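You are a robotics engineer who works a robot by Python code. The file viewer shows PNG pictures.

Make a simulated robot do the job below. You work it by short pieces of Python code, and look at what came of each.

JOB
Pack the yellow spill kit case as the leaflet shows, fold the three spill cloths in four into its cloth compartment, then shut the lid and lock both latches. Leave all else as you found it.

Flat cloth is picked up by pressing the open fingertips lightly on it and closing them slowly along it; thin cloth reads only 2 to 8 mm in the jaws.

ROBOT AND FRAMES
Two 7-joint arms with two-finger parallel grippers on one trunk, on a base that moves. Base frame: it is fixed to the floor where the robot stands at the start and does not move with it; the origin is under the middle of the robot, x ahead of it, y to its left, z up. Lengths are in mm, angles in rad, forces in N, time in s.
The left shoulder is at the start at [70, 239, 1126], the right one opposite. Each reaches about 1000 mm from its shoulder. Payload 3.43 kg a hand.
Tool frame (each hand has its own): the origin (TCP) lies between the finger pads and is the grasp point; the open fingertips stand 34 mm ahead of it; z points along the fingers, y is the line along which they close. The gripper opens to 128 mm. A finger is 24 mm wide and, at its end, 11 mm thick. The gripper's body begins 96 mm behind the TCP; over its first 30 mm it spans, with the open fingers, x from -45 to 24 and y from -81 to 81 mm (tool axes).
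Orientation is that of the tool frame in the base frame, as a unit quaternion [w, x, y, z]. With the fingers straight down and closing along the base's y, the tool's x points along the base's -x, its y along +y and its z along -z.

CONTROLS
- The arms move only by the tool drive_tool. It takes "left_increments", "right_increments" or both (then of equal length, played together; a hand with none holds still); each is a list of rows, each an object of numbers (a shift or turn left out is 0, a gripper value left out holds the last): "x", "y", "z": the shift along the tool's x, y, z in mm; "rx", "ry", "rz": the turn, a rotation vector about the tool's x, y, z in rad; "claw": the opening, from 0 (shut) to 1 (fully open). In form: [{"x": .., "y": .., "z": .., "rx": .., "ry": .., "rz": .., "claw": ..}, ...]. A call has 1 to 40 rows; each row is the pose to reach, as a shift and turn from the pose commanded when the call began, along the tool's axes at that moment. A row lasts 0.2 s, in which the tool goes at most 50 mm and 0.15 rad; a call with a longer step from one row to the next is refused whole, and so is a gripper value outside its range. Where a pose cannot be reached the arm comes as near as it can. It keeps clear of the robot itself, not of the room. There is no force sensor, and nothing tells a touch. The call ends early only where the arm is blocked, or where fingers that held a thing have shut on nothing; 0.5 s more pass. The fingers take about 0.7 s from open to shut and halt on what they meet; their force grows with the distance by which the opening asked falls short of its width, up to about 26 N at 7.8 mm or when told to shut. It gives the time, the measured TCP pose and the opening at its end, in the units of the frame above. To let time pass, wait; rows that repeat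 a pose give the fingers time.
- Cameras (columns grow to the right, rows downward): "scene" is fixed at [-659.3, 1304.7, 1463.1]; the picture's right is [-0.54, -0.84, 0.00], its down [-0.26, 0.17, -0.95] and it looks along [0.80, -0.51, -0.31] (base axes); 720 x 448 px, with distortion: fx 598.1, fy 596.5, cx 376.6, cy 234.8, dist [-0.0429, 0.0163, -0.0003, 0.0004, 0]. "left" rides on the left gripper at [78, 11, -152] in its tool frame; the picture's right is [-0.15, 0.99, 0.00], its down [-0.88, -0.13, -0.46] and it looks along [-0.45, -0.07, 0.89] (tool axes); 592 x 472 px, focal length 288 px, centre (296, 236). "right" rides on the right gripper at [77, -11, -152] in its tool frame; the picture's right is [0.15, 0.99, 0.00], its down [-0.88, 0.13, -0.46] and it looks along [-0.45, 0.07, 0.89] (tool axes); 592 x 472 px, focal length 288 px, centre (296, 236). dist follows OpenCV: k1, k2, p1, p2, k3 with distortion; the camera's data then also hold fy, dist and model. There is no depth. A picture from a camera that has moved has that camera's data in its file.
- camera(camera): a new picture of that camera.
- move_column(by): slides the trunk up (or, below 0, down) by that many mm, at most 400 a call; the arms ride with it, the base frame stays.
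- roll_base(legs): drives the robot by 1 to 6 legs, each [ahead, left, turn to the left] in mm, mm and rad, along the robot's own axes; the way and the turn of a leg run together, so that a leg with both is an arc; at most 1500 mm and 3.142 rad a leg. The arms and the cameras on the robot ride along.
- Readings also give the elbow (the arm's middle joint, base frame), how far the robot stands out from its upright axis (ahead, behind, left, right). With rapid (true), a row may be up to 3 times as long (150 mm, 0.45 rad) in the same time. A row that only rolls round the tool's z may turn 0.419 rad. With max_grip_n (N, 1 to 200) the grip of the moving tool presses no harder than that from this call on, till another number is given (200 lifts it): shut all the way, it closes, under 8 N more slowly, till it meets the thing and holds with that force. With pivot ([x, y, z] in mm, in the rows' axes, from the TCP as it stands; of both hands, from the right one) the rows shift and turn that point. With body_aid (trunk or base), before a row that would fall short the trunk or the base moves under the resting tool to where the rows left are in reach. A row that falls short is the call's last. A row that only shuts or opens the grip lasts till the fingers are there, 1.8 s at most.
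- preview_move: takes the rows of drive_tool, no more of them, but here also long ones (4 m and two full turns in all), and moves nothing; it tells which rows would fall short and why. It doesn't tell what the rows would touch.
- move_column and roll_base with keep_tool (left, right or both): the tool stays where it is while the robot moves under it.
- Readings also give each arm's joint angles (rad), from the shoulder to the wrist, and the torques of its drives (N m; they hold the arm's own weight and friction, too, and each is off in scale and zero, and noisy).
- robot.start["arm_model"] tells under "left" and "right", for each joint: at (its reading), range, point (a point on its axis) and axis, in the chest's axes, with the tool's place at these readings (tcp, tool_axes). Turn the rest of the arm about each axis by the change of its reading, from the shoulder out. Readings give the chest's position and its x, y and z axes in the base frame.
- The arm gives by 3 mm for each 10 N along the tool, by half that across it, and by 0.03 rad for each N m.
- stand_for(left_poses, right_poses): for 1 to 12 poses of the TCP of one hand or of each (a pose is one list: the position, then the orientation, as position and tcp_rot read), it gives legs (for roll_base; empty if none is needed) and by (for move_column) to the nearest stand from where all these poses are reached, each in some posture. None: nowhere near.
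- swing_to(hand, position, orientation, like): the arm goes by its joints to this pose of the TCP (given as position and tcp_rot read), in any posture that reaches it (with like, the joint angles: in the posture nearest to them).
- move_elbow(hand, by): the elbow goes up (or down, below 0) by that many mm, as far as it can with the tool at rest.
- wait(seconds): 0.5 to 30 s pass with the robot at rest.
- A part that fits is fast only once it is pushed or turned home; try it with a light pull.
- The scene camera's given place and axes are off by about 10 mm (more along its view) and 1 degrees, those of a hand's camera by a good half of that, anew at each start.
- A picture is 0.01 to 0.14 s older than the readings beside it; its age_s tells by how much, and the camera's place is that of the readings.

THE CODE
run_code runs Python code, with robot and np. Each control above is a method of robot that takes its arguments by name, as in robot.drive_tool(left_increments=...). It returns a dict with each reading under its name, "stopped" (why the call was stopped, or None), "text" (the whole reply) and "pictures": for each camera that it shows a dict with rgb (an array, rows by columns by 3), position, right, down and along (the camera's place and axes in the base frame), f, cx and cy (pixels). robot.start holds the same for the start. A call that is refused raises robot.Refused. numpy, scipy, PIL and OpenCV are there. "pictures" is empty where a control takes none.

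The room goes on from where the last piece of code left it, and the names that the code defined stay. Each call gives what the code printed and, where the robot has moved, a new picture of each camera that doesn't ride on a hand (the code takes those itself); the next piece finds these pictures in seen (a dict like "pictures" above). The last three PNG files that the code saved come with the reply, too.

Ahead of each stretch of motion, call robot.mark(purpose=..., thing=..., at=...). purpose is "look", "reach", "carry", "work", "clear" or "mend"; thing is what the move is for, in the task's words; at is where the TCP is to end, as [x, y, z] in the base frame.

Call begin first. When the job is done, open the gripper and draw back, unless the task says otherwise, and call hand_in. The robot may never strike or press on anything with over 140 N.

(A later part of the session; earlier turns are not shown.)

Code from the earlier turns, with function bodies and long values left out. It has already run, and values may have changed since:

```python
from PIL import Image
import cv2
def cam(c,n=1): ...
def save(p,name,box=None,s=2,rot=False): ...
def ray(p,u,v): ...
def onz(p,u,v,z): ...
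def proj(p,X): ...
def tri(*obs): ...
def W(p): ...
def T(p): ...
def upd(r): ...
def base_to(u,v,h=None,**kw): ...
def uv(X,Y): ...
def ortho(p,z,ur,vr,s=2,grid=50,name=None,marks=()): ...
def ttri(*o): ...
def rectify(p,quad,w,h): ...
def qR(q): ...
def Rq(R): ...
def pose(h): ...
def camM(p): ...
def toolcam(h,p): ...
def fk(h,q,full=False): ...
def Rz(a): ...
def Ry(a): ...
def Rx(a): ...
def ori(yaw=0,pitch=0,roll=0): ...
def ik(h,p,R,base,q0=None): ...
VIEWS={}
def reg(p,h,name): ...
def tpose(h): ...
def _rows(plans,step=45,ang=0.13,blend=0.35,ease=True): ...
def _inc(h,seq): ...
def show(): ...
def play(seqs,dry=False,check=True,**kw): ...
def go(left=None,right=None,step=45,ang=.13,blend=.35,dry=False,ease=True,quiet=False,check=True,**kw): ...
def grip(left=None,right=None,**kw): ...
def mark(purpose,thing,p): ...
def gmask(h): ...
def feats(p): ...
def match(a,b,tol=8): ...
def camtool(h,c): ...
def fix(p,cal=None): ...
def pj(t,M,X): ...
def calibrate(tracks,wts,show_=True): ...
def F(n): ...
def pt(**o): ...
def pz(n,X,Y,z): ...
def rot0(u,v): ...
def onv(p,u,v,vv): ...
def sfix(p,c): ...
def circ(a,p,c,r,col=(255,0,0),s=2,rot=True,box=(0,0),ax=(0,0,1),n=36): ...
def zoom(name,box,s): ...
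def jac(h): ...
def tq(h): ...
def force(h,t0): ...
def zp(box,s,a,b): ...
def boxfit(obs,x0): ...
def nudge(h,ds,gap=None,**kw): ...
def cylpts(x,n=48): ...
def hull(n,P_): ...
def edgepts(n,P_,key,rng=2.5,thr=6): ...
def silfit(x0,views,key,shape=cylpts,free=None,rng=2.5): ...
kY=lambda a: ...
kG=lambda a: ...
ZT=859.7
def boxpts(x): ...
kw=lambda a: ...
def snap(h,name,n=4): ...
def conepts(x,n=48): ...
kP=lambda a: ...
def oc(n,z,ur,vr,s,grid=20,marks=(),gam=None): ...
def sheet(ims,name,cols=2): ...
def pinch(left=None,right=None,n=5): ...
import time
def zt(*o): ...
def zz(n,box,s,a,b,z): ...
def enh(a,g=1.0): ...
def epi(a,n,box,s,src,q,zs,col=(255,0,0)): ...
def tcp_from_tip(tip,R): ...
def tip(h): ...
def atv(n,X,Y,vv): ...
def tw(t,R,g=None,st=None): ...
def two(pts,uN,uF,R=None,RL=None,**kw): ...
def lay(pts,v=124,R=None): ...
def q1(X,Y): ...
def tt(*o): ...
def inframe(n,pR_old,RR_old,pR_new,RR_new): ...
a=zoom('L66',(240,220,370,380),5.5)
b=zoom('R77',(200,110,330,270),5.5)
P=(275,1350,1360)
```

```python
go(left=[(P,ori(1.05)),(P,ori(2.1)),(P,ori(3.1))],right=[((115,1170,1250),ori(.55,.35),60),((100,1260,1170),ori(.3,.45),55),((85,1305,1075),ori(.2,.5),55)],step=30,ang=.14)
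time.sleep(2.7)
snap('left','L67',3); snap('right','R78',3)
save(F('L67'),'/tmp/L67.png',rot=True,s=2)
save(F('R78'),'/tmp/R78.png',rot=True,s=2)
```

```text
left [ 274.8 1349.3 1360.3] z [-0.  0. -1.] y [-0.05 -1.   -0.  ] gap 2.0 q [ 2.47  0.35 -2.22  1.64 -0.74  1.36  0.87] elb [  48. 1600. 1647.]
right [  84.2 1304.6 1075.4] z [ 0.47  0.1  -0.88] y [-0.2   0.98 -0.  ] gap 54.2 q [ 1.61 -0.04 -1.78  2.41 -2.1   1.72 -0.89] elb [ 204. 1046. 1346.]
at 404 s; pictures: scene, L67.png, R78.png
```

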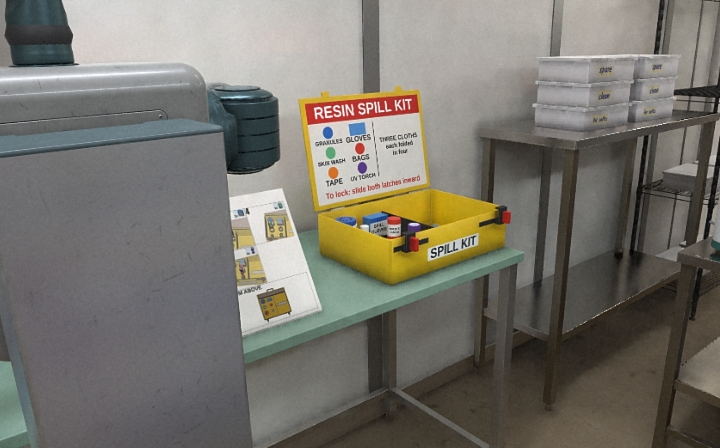

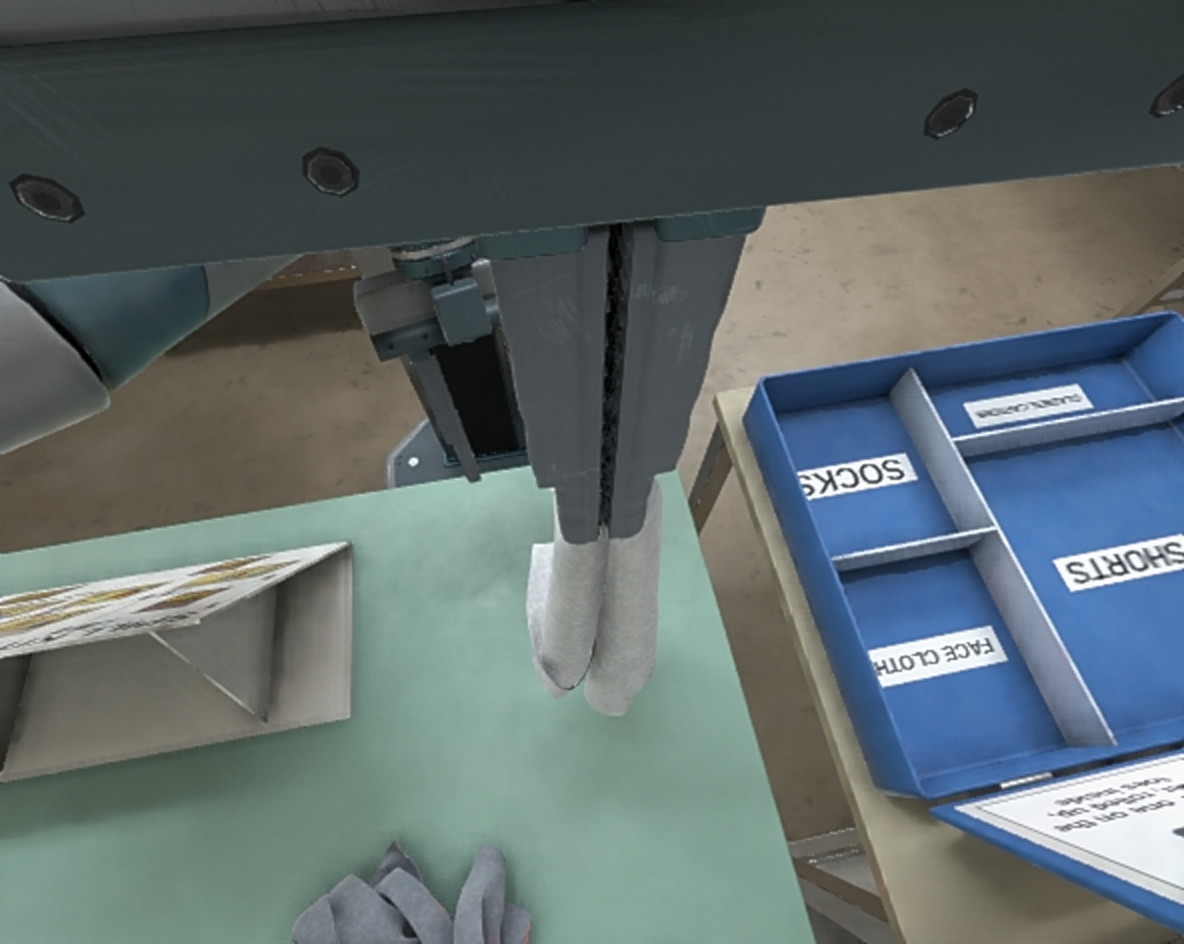

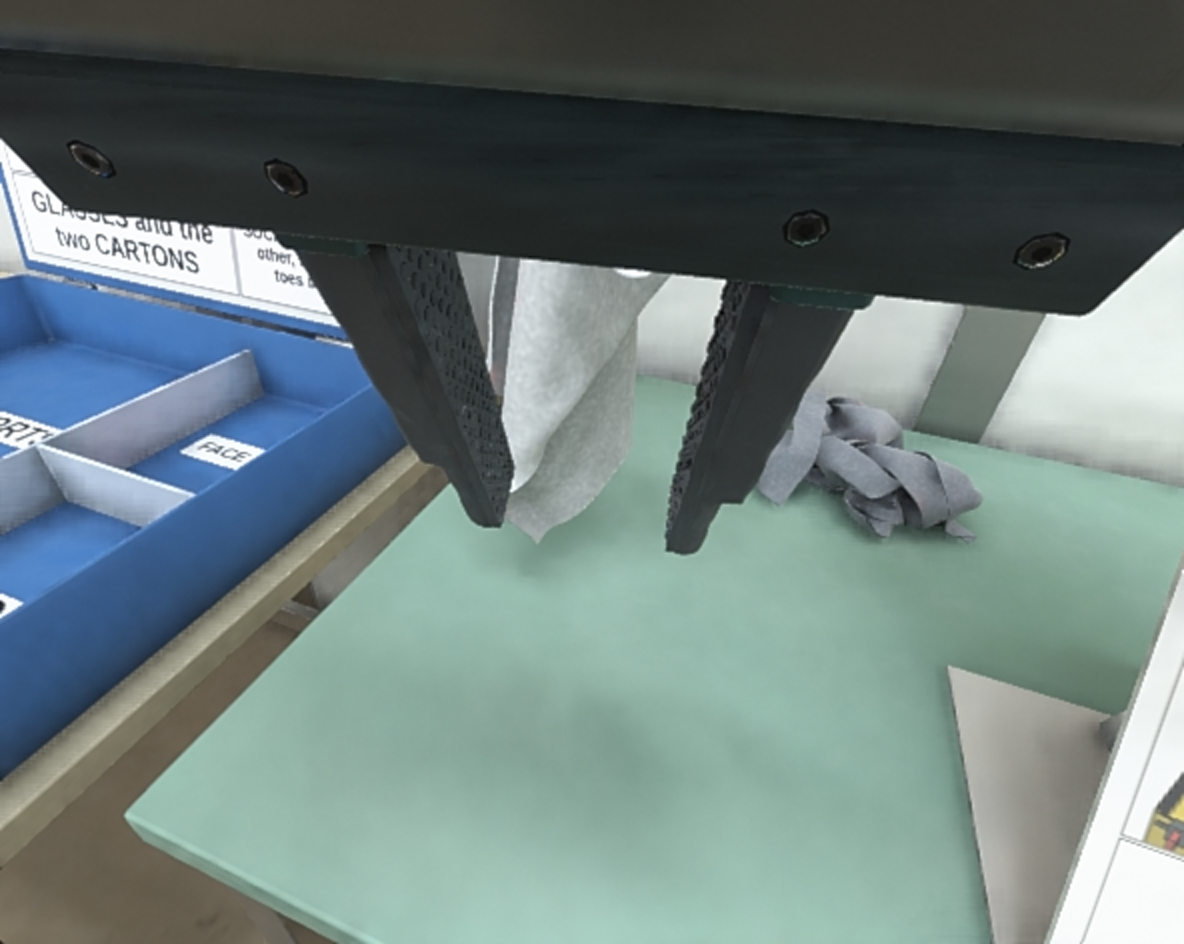

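```python
time.sleep(2.7)
snap('left','L67',3); snap('right','R78',3)
a=zoom('L67',(240,220,370,380),5.5); b=zoom('R78',(200,115,345,275),5.5).copy()
for z in (960,980,1000,1020):
    c0=np.array(zz('R77',(200,110),5.5,513,472,z)); c1=np.array([274.8,1349.3,0])+Rz(3.1)@(c0-[264.6,1349.8,0])
    w=proj(F('R78'),W(c1)); q=(int((591.5-w[0]-200)*5.5),int((471.5-w[1]-115)*5.5)); cv2.circle(b,q,3,(255,0,0),-1); cv2.putText(b,str(z),(q[0]+5,q[1]),0,.5,(255,0,0),1); print(c1.round(),q)
Image.fromarray(np.hstack([a,b])).save('/tmp/z.png')
```

```text
[ 152. 1326.  960.] (488, 944)
[ 168. 1345.  980.] (425, 780)
[ 184. 1365. 1000.] (365, 623)
[ 200. 1385. 1020.] (307, 472)
at 404 s; pictures: z.png
```

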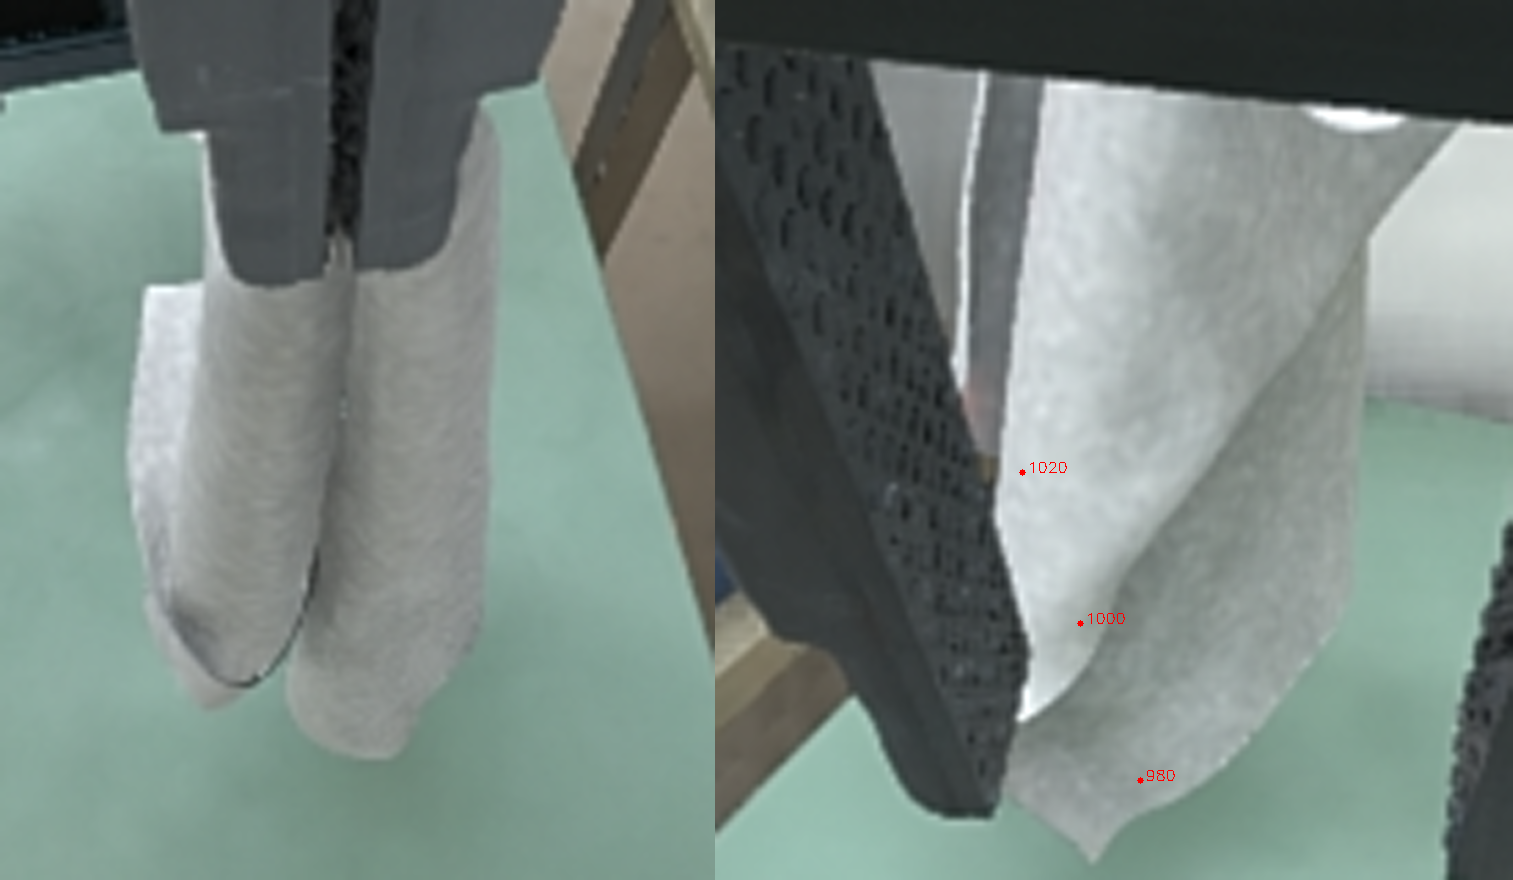

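```python
go(left=[(P,ori(3.5))],right=[((108,1335,1062),ori(.1,.6),55)],step=20,ang=.1)
time.sleep(2.7)
time.sleep(0.1)
snap('left','L68',3); snap('right','R79',3)
a=zoom('L68',(240,220,370,380),5.5); b=zoom('R79',(200,115,370,275),5.5).copy()
Image.fromarray(np.hstack([a,b])).save('/tmp/z.png')
```

```text
left [ 275.4 1349.9 1359.9] z [-0. -0. -1.] y [ 0.35 -0.94 -0.  ] gap 2.0 q [ 2.46  0.36 -2.19  1.64 -0.76  1.37  1.29] elb [  52. 1603. 1643.]
right [ 107.5 1334.9 1062.2] z [ 0.56  0.06 -0.83] y [-0.1   0.99 -0.  ] gap 54.2 q [ 1.64 -0.14 -1.88  2.29 -2.15  1.72 -0.77] elb [ 196. 1089. 1357.]
at 409 s; pictures: scene, z.png
```

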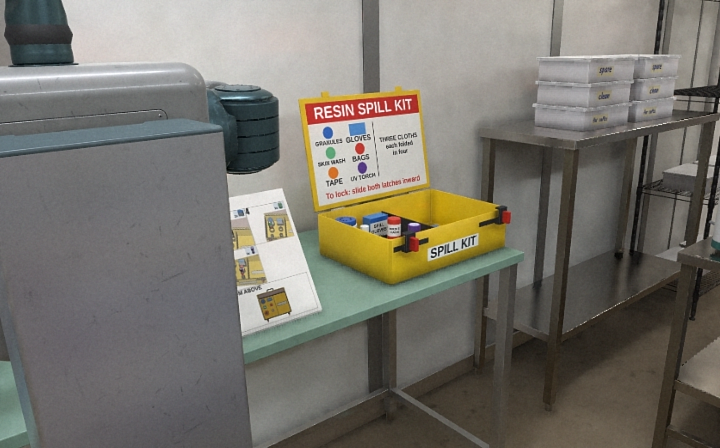

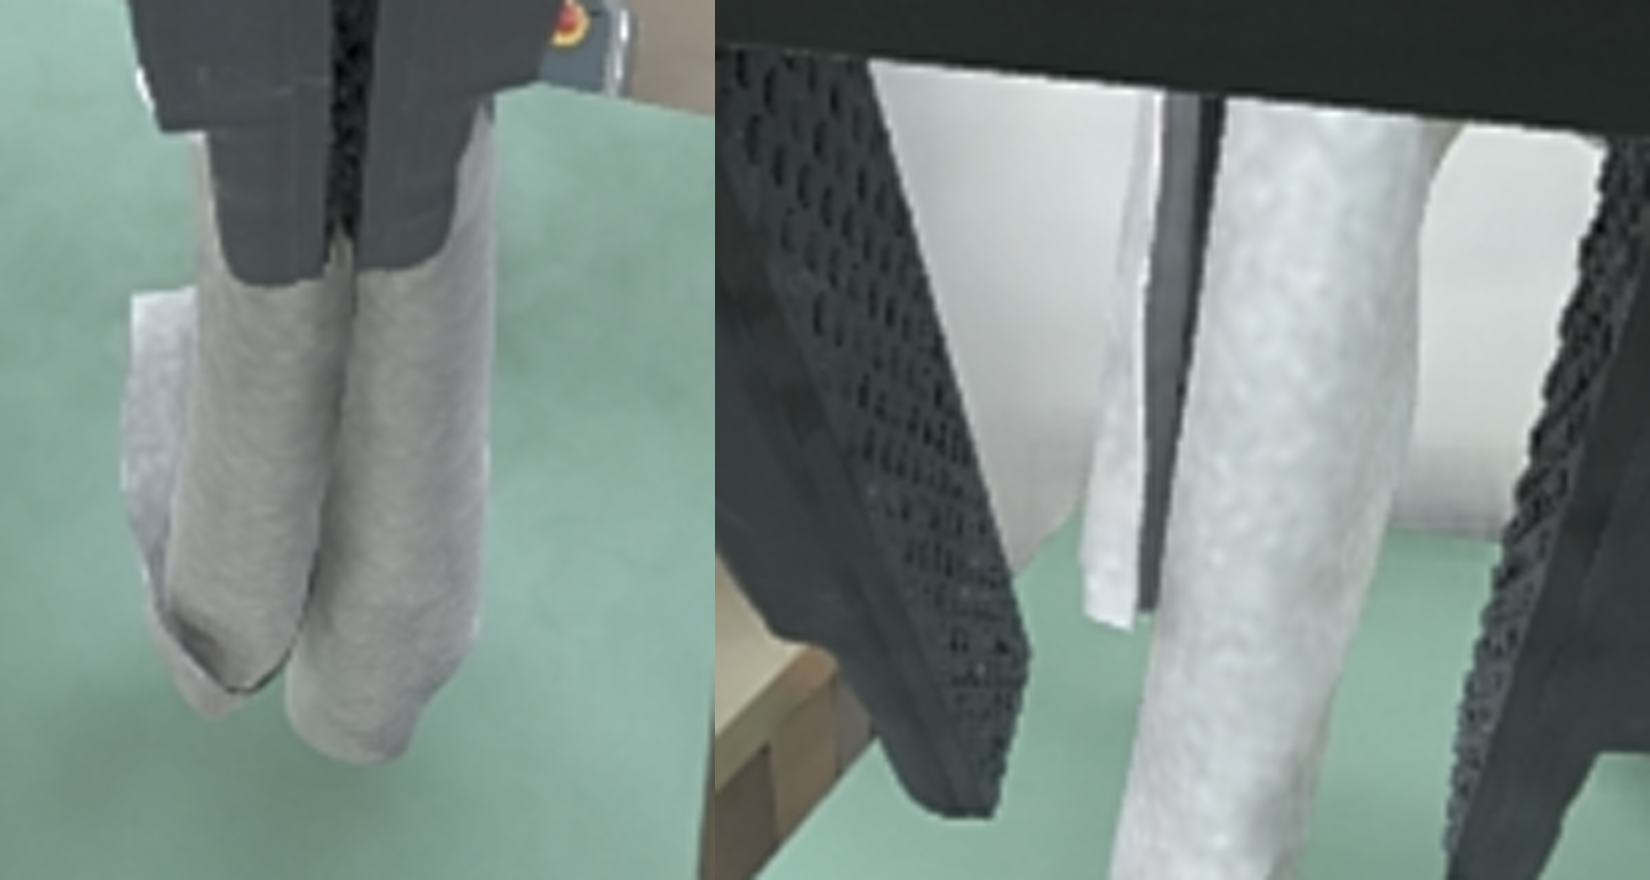

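```python
time.sleep(2)
snap('right','R79',3)
save(F('R79'),'/tmp/R79.png',rot=True,s=2)
for z in (950,960,970,980,990,1000): print(zz('R79',(200,115),5.5,415,630,z))
b=zoom('R79',(230,125,350,330),4.5).copy()
Image.fromarray(enh(b)).save('/tmp/z.png')
```

```text
[ 306.8 1399.7  950. ]
[ 288.8 1394.8  960. ]
[ 270.8 1389.9  970. ]
[ 252.9 1385.   980. ]
[ 234.9 1380.1  990. ]
[ 216.9 1375.2 1000. ]
at 409 s; pictures: R79.png, z.png
```

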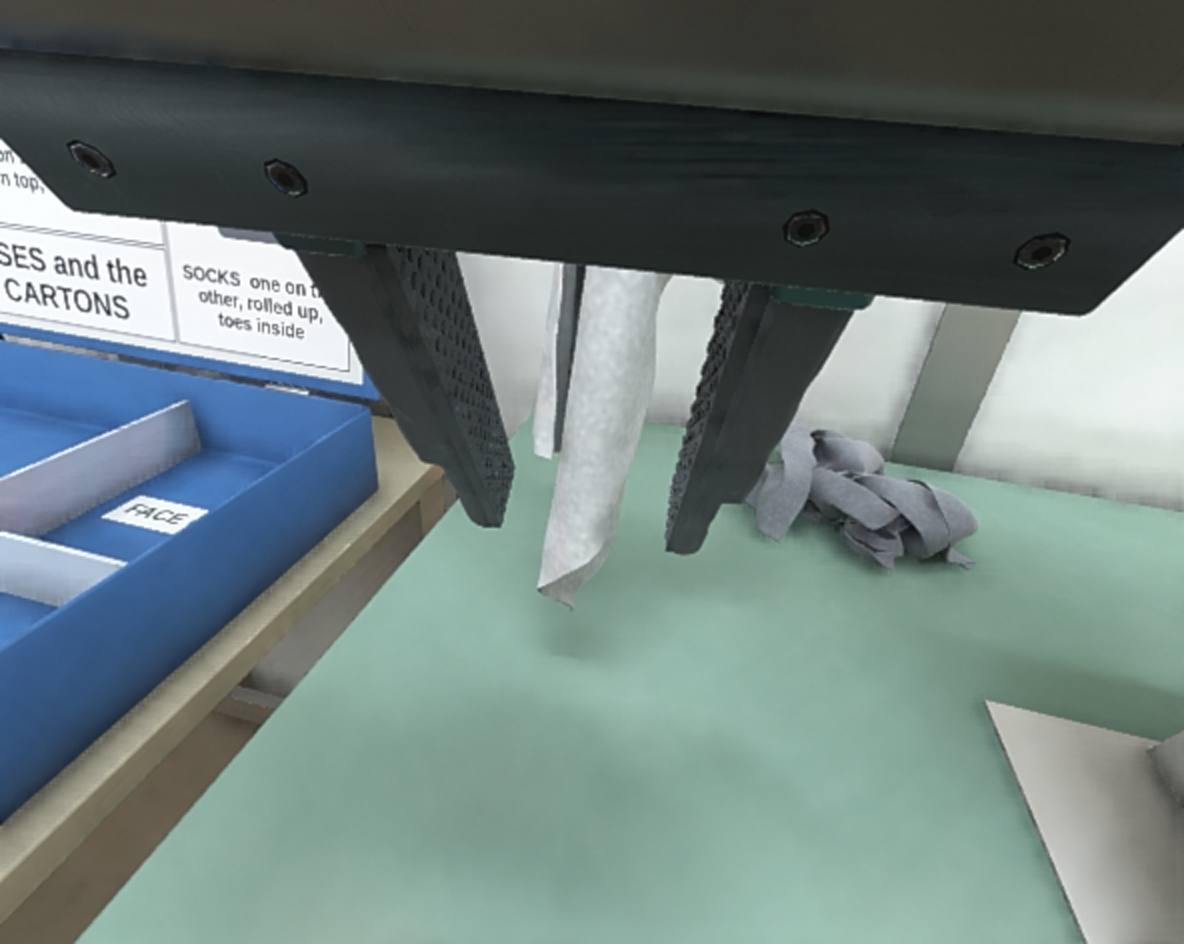

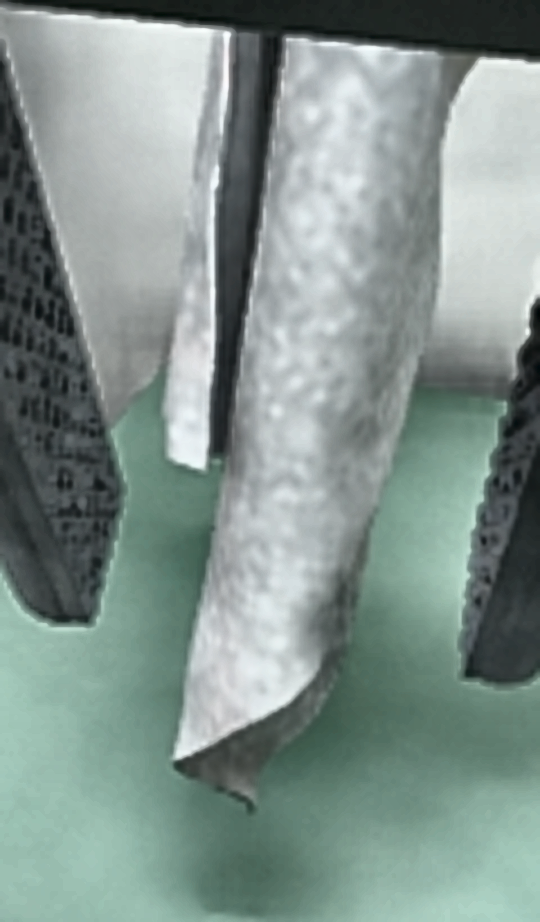

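```python
def rel(name,P0,yaw0,P1,yaw1,new):
    "camera of view `name` (cloth held at P0,yaw0) as it would stand for the cloth at P1,yaw1"
    p=dict(F(name)); Rr=Rz(yaw1-yaw0)
    p['position']=np.array(W(np.array(P1)+Rr@(T(np.array(p['position']))-np.array(P0))))
    for k in('right','down','along'): p[k]=Rr@np.array(p[k])
    return p
P1=(275.4,1349.9,1360)
c77=rel('R77',(264.6,1349.8,1359.4),0,P1,3.5,None); c78=rel('R78',(274.8,1349.3,1360.3),3.1,P1,3.5,None)
X,e=tri((c78,*zp((200,115),5.5,305,720)),(F('R79'),*zp((230,125),4.5,177,762))); print('lobe',T(X).round(),e)
X,e=tri((c78,*zp((200,115),5.5,378,862)),(F('R79'),*zp((230,125),4.5,251,810))); print('C',T(X).round(),e)
ims=[]
for nm,cam_,box in(('R77',c77,(200,110,330,270)),('R78',c78,(200,115,330,275)),('L68',F('L68'),(240,220,370,380))):
    b=zoom(nm,box,5).copy()
    for z in (950,960,970,980,990,1000,1010,1020):
        c1=zz('R79',(200,115),5.5,415,630,z)
        w=proj(cam_,W(c1)); q=(int((591.5-w[0]-box[0])*5),int((471.5-w[1]-box[1])*5)); cv2.circle(b,q,3,(255,0,0),-1); cv2.putText(b,str(z),(q[0]+5,q[1]),0,.5,(255,0,0),1)
    ims.append(b)
Image.fromarray(np.hstack(ims)).save('/tmp/z.png')
```

```text
lobe [ 208. 1376.  930.] [7.2, 7.2]
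C [ 218. 1358.  900.] [0.5, 0.5]
at 409 s; pictures: z.png
```

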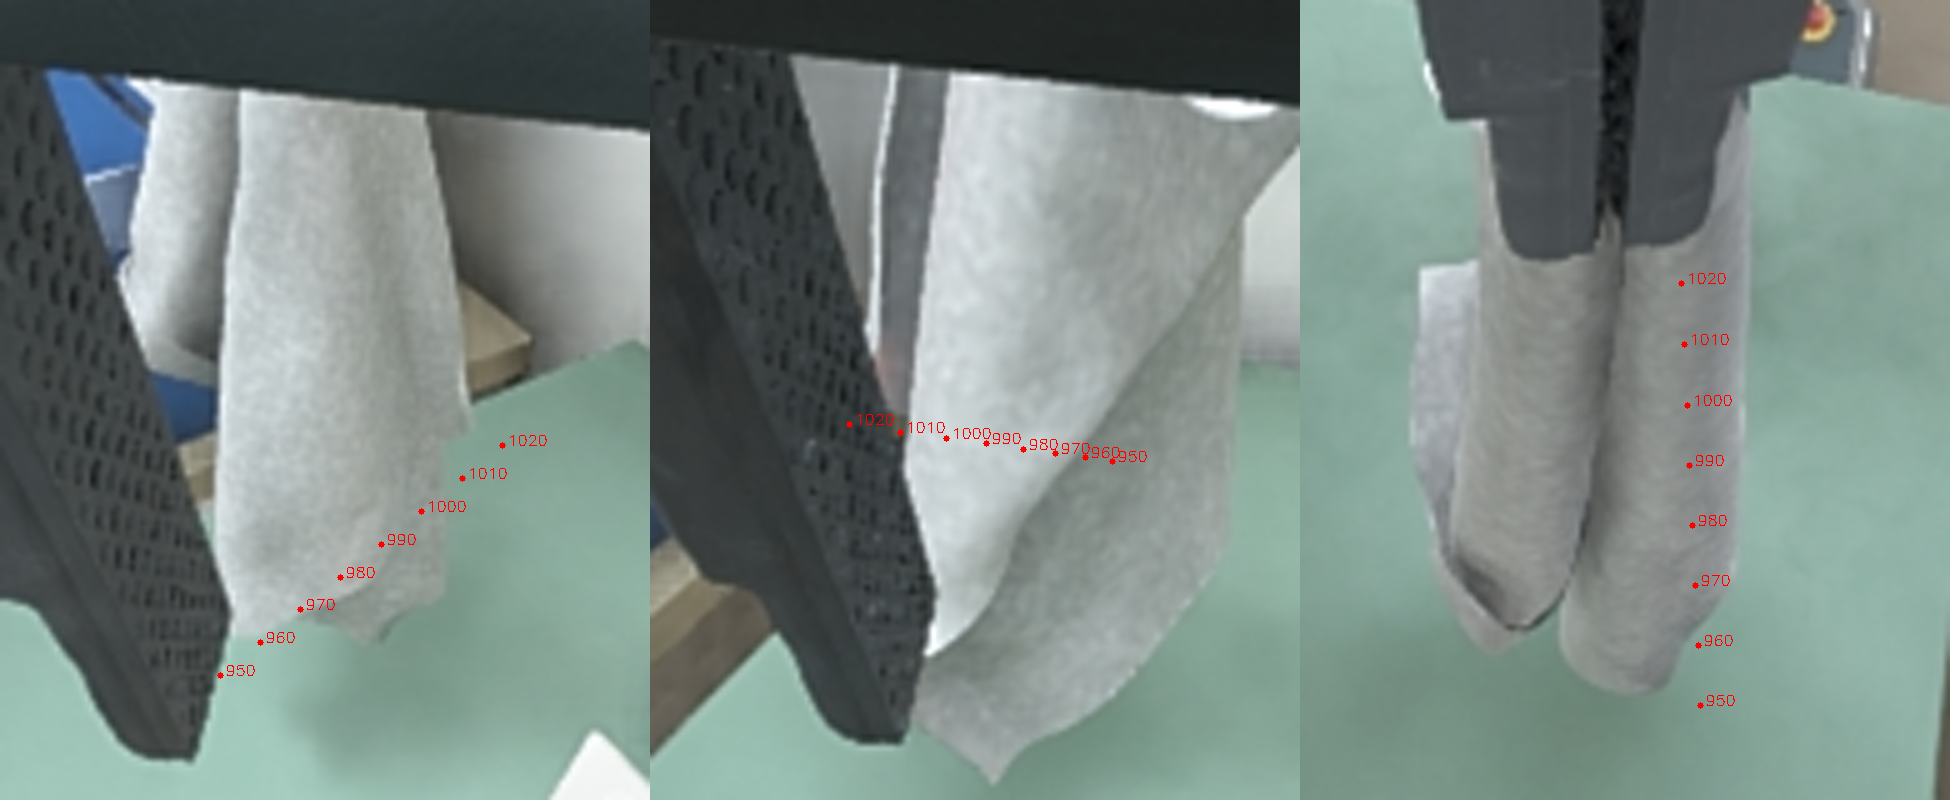

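```python
c=np.array([195,1369,1012.]); yw=.15; d=np.array([np.cos(yw),np.sin(yw),0]); e_=np.array([-np.sin(yw),np.cos(yw),0])
R=ori(yw,.78)
mark('reach','white spill cloth',tcp_from_tip(c+14*d+[0,0,4],R))
go(right=[tw(c-32*d+9*e_+[0,0,14],R,32,20)])
time.sleep(1)
snap('right','R80',3)
b=zoom('R80',(200,115,370,300),5).copy()
Image.fromarray(b).save('/tmp/z.png')
```

```text
left [ 275.2 1350.5 1359.7] z [-0. -0. -1.] y [ 0.35 -0.94 -0.  ] gap 2.0 q [ 2.46  0.36 -2.19  1.65 -0.76  1.37  1.29] elb [  52. 1604. 1643.]
right [ 138.7 1370.  1050.2] z [ 0.7   0.11 -0.71] y [-0.15  0.99  0.  ] gap 32.2 q [ 1.64 -0.22 -1.99  2.2  -2.34  1.74 -0.77] elb [ 188. 1122. 1353.]
at 411 s; pictures: scene, z.png
```

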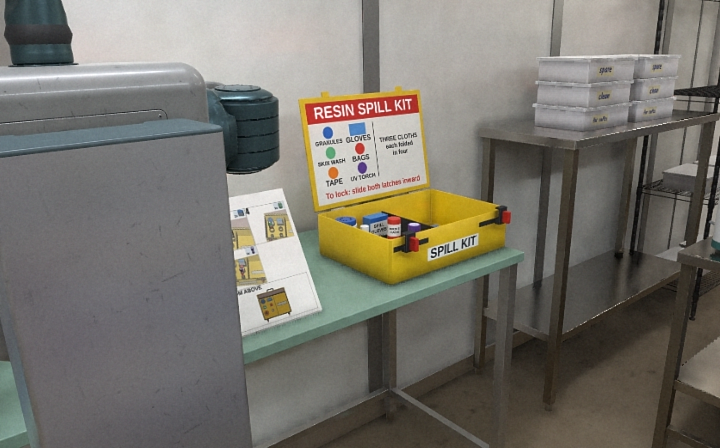

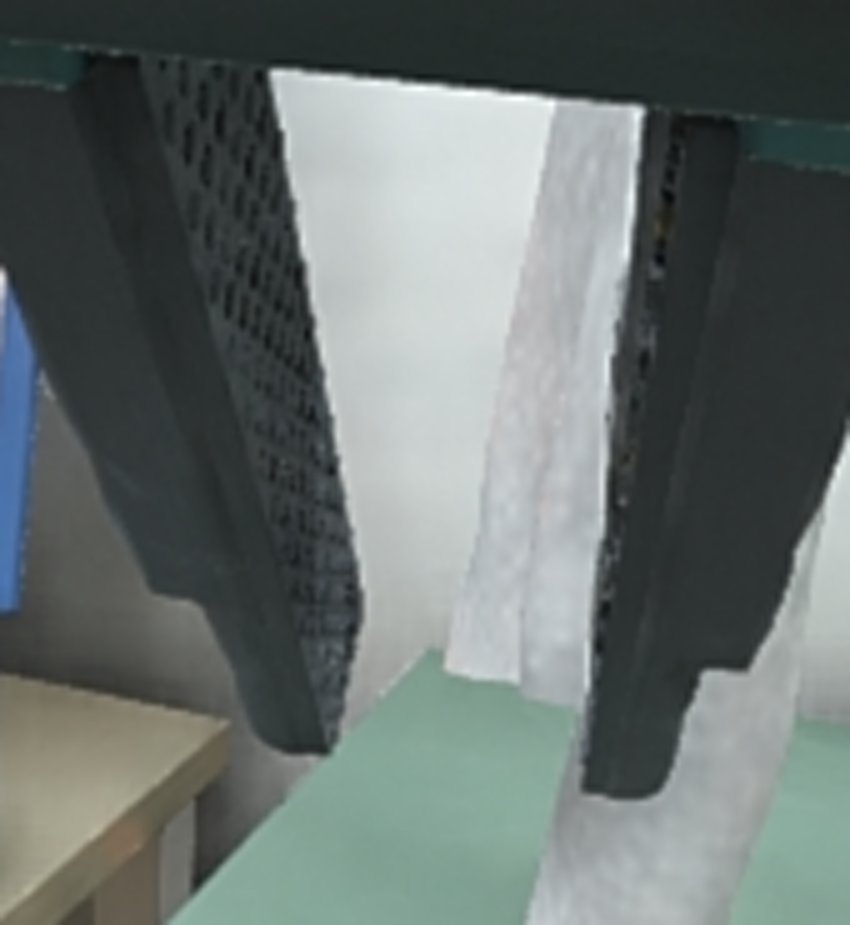

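```python
print(zt(('R79',(200,115),5.5,415,630),('R80',(200,115),5,578,708)))
print(zt(('R79',(200,115),5.5,371,617),('R80',(200,115),5,445,673)))
print(zt(('R79',(200,115),5.5,371,617),('R80',(200,115),5,520,697)))
print(tip('right'))
b=zoom('R80',(270,200,350,330),8).copy()
Image.fromarray(enh(b)).save('/tmp/z.png')
```

```text
(array([ 166.6, 1360. , 1026.5]), [2.0, 2.0])
(array([ 199.1, 1382.2, 1012. ]), [4.0, 4.0])
(array([ 176.1, 1370. , 1022.3]), [1.8, 1.8])
[ 162.37 1373.6  1026.06]
at 411 s; pictures: z.png
```

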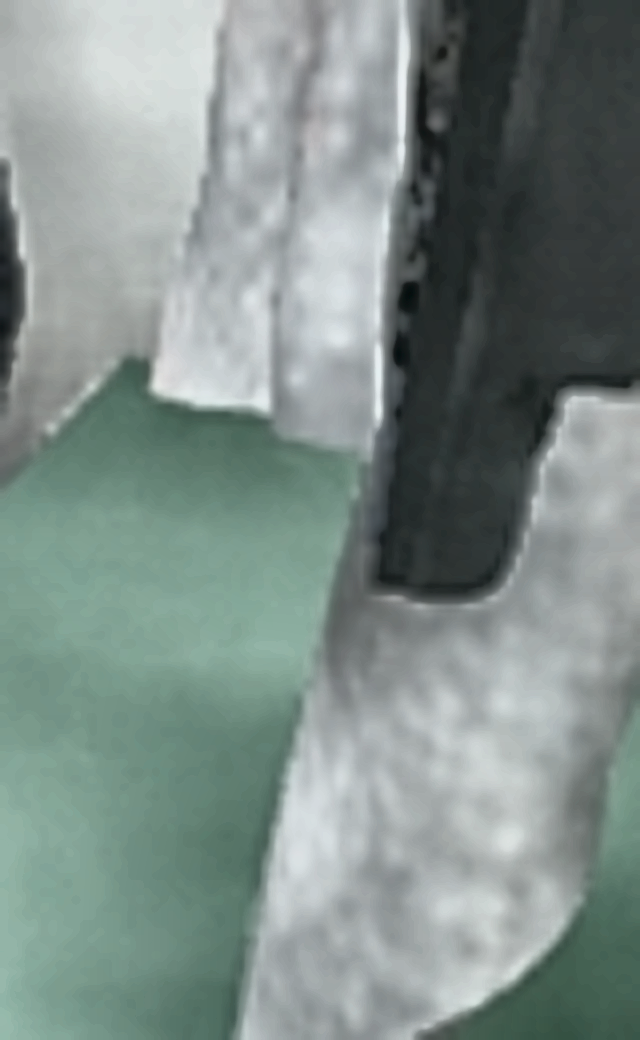

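```python
t0=tip('right')
go(right=[tw(t0+20*d-1*e_+[0,0,-1],R,None,8)])
time.sleep(1)
snap('right','R81',3)
b=zoom('R81',(200,115,370,300),5).copy()
Image.fromarray(b).save('/tmp/z.png')
```

```text
left [ 275.1 1350.6 1359.6] z [-0. -0. -1.] y [ 0.35 -0.94 -0.  ] gap 2.0 q [ 2.46  0.36 -2.19  1.65 -0.76  1.37  1.29] elb [  51. 1604. 1643.]
right [ 158.9 1371.8 1049.3] z [ 0.7   0.11 -0.71] y [-0.15  0.99  0.  ] gap 32.2 q [ 1.65 -0.2  -2.    2.17 -2.36  1.69 -0.82] elb [ 191. 1111. 1357.]
at 413 s; pictures: scene, z.png
```

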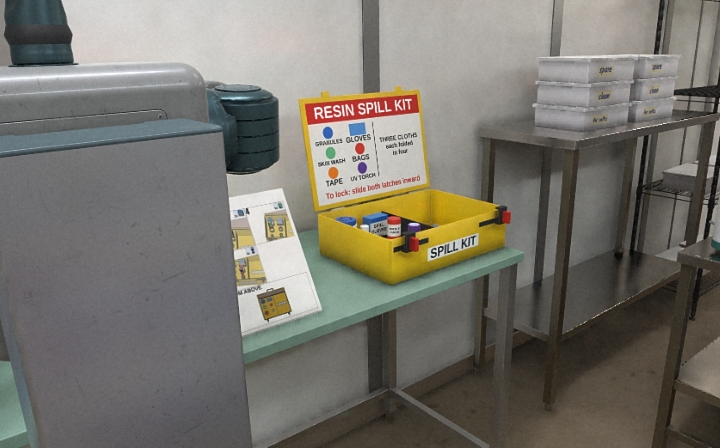

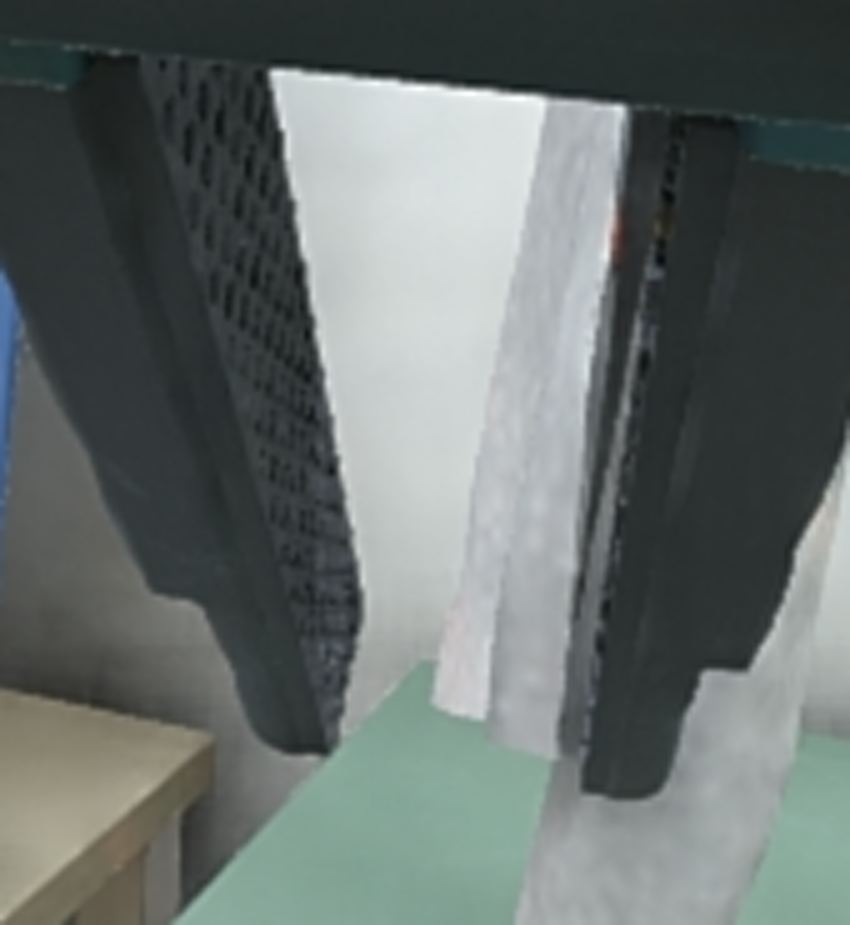

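```python
X,e=zt(('R80',(200,115),5,578,708),('R81',(200,115),5,557,758)); print(X,e)
X2,e=zt(('R79',(200,115),5.5,415,630),('R81',(200,115),5,557,758)); print(X2,e)
p,Rr=tpose('right'); print(Rr.T@(X-p),Rr.T@(X2-p),tip('right'))
for z in (1005,1010,1015,1020,1025,1030):
    x=zz('R81',(200,115),5,557,758,z); print(x,(Rr.T@(x-p)).round(1))
b=zoom('R81',(270,180,350,310),8).copy()
Image.fromarray(enh(b)).save('/tmp/z.png')
snap('left','L69',3); save(F('L69'),'/tmp/L69.png',rot=True,s=2)
```

```text
[ 175.5 1360.2 1021.5] [0.4, 0.4]
[ 163.  1359.6 1028.6] [1.6, 1.6]
[  9.12 -14.    30.07] [ 12.96 -12.7   16.26] [ 182.55 1375.41 1025.16]
[ 211.5 1366.4 1005. ] [ -5.2 -13.3  67.5]
[ 200.6 1364.6 1010. ] [ -0.9 -13.4  56.2]
[ 189.7 1362.9 1015. ] [  3.4 -13.5  44.9]
[ 178.8 1361.1 1020. ] [  7.8 -13.6  33.5]
[ 167.9 1359.4 1025. ] [ 12.1 -13.6  22.2]
[ 157.  1357.7 1030. ] [ 16.4 -13.7  10.9]
at 413 s; pictures: z.png, L69.png
```

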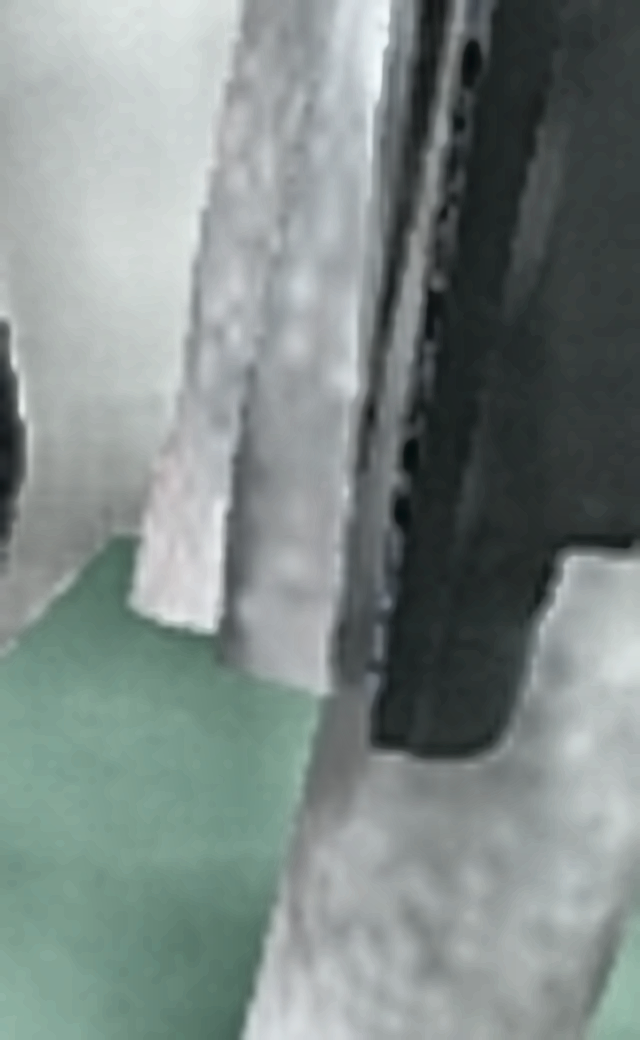

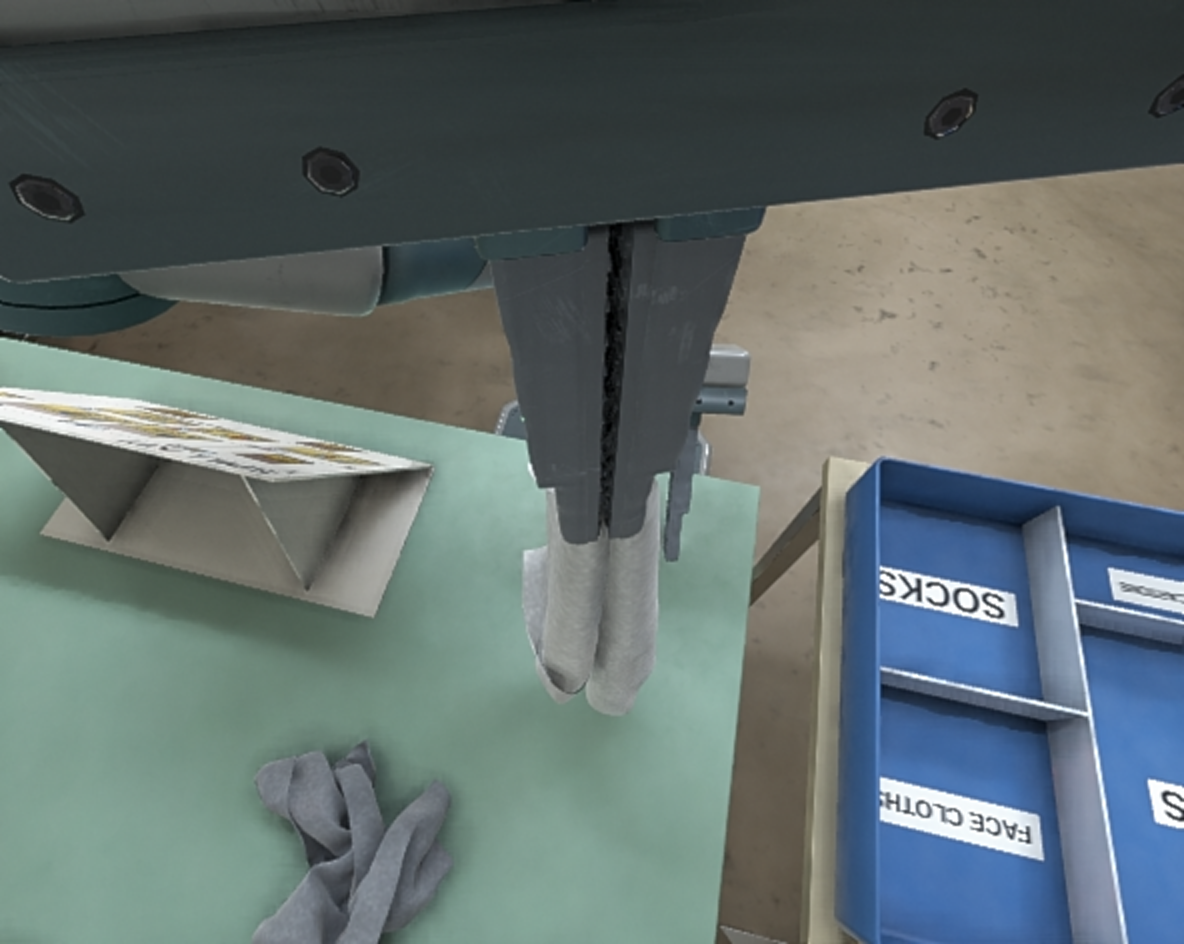

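```python
nudge('right',[5*d-2*e_])
pinch(right=True,n=3)
snap('right','R82',3)
Image.fromarray(zoom('R82',(200,115,370,300),5)).save('/tmp/z.png')
```

```text
right [ 163.6 1370.8 1049.4] 32.2
gaps 2.0 1.6 [ 275.1 1350.6 1359.6] [ 164.2 1370.8 1049.6]
at 416 s; pictures: scene, z.png
```

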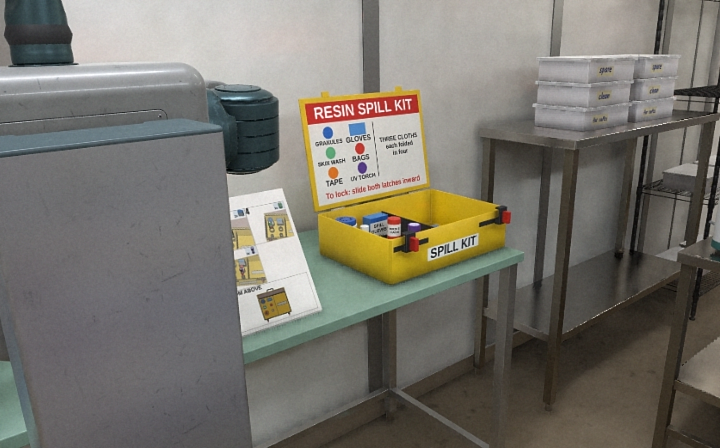

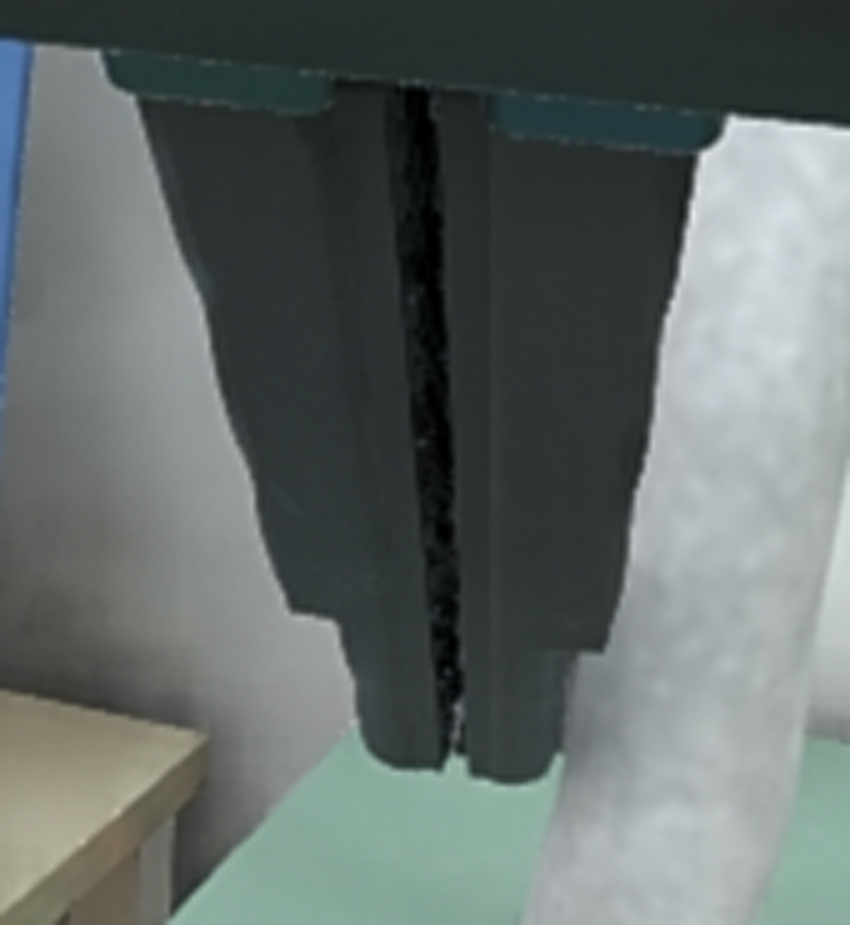

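```python
mark('work','white spill cloth',(30,1440,ZT+340))
RL=ori(np.pi)
go(left=[((315,1390,1335),ori(3.3)),tw((364,1440,ZT+300),RL)],right=[((85,1405,1180),ori(.08,.35)),tw((31,1440,ZT+305),ori(0))],step=25)
time.sleep(2.5)
snap('left','L70',3); snap('right','R83',3)
sheet([zoom('L70',(100,90,500,472),2),zoom('R83',(100,90,500,472),2)],'/tmp/s.png',2)
```

```text
left [ 364.3 1439.9 1194.4] z [ 0.01  0.   -1.  ] y [ 0.01 -1.   -0.  ] gap 2.0 q [ 2.11  0.51 -2.19  1.58 -1.1   1.27  0.86] elb [ 119. 1662. 1519.]
right [  29.6 1440.  1197.8] z [ 0.  0. -1.] y [0. 1. 0.] gap 1.6 q [ 1.71 -0.26 -1.4   1.87 -1.41  1.67 -0.99] elb [ 178. 1139. 1398.]
at 421 s; pictures: scene, s.png
```

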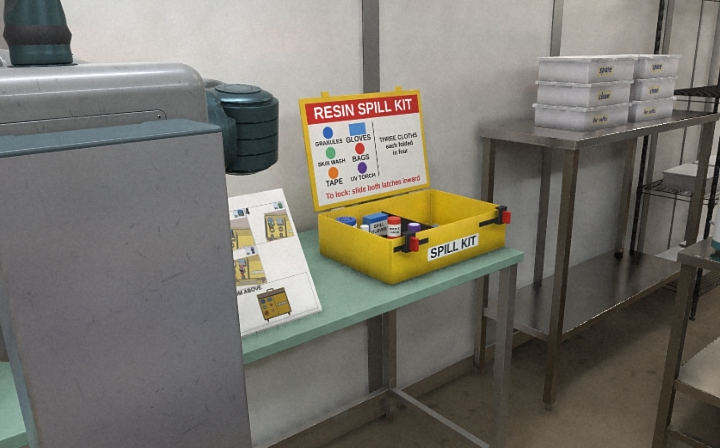

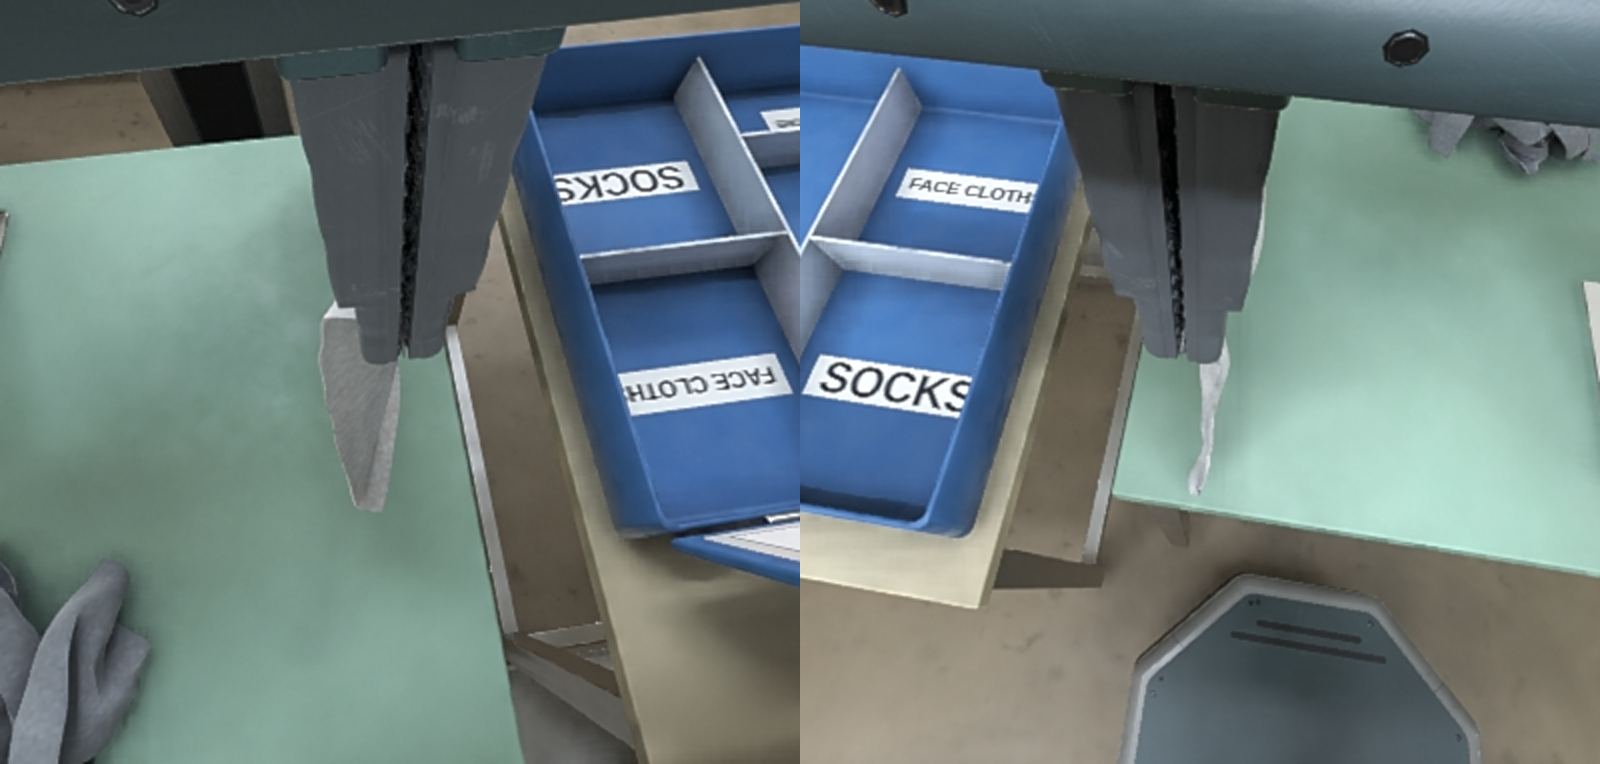

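```python
mark('work','white spill cloth',(30,1168,ZT+42))
two([(1438,268,20),(1420,238,20),(1335,150,25),(1230,55,25),(1178,15,15),(1168,8,10)],28,365,RL=RL)
time.sleep(1)
snap('left','L71',3); snap('right','R84',3)
sheet([zoom('L71',(0,90,592,472),1.6),zoom('R84',(0,90,592,472),1.6)],'/tmp/s.png',2)
```

```text
left [ 364.5 1166.6  902.7] z [-0. -0. -1.] y [-0. -1.  0.] gap 2.0 q [ 1.55 -0.08 -2.18  1.1  -1.29  1.02  1.11] elb [ 201. 1416. 1308.]
right [  28.7 1166.4  903.2] z [-0. -0. -1.] y [-0.  1. -0.] gap 1.6 q [ 1.29  0.38 -2.    2.37 -2.14  1.41 -1.04] elb [ 167.  869. 1212.]
at 427 s; pictures: scene, s.png
```

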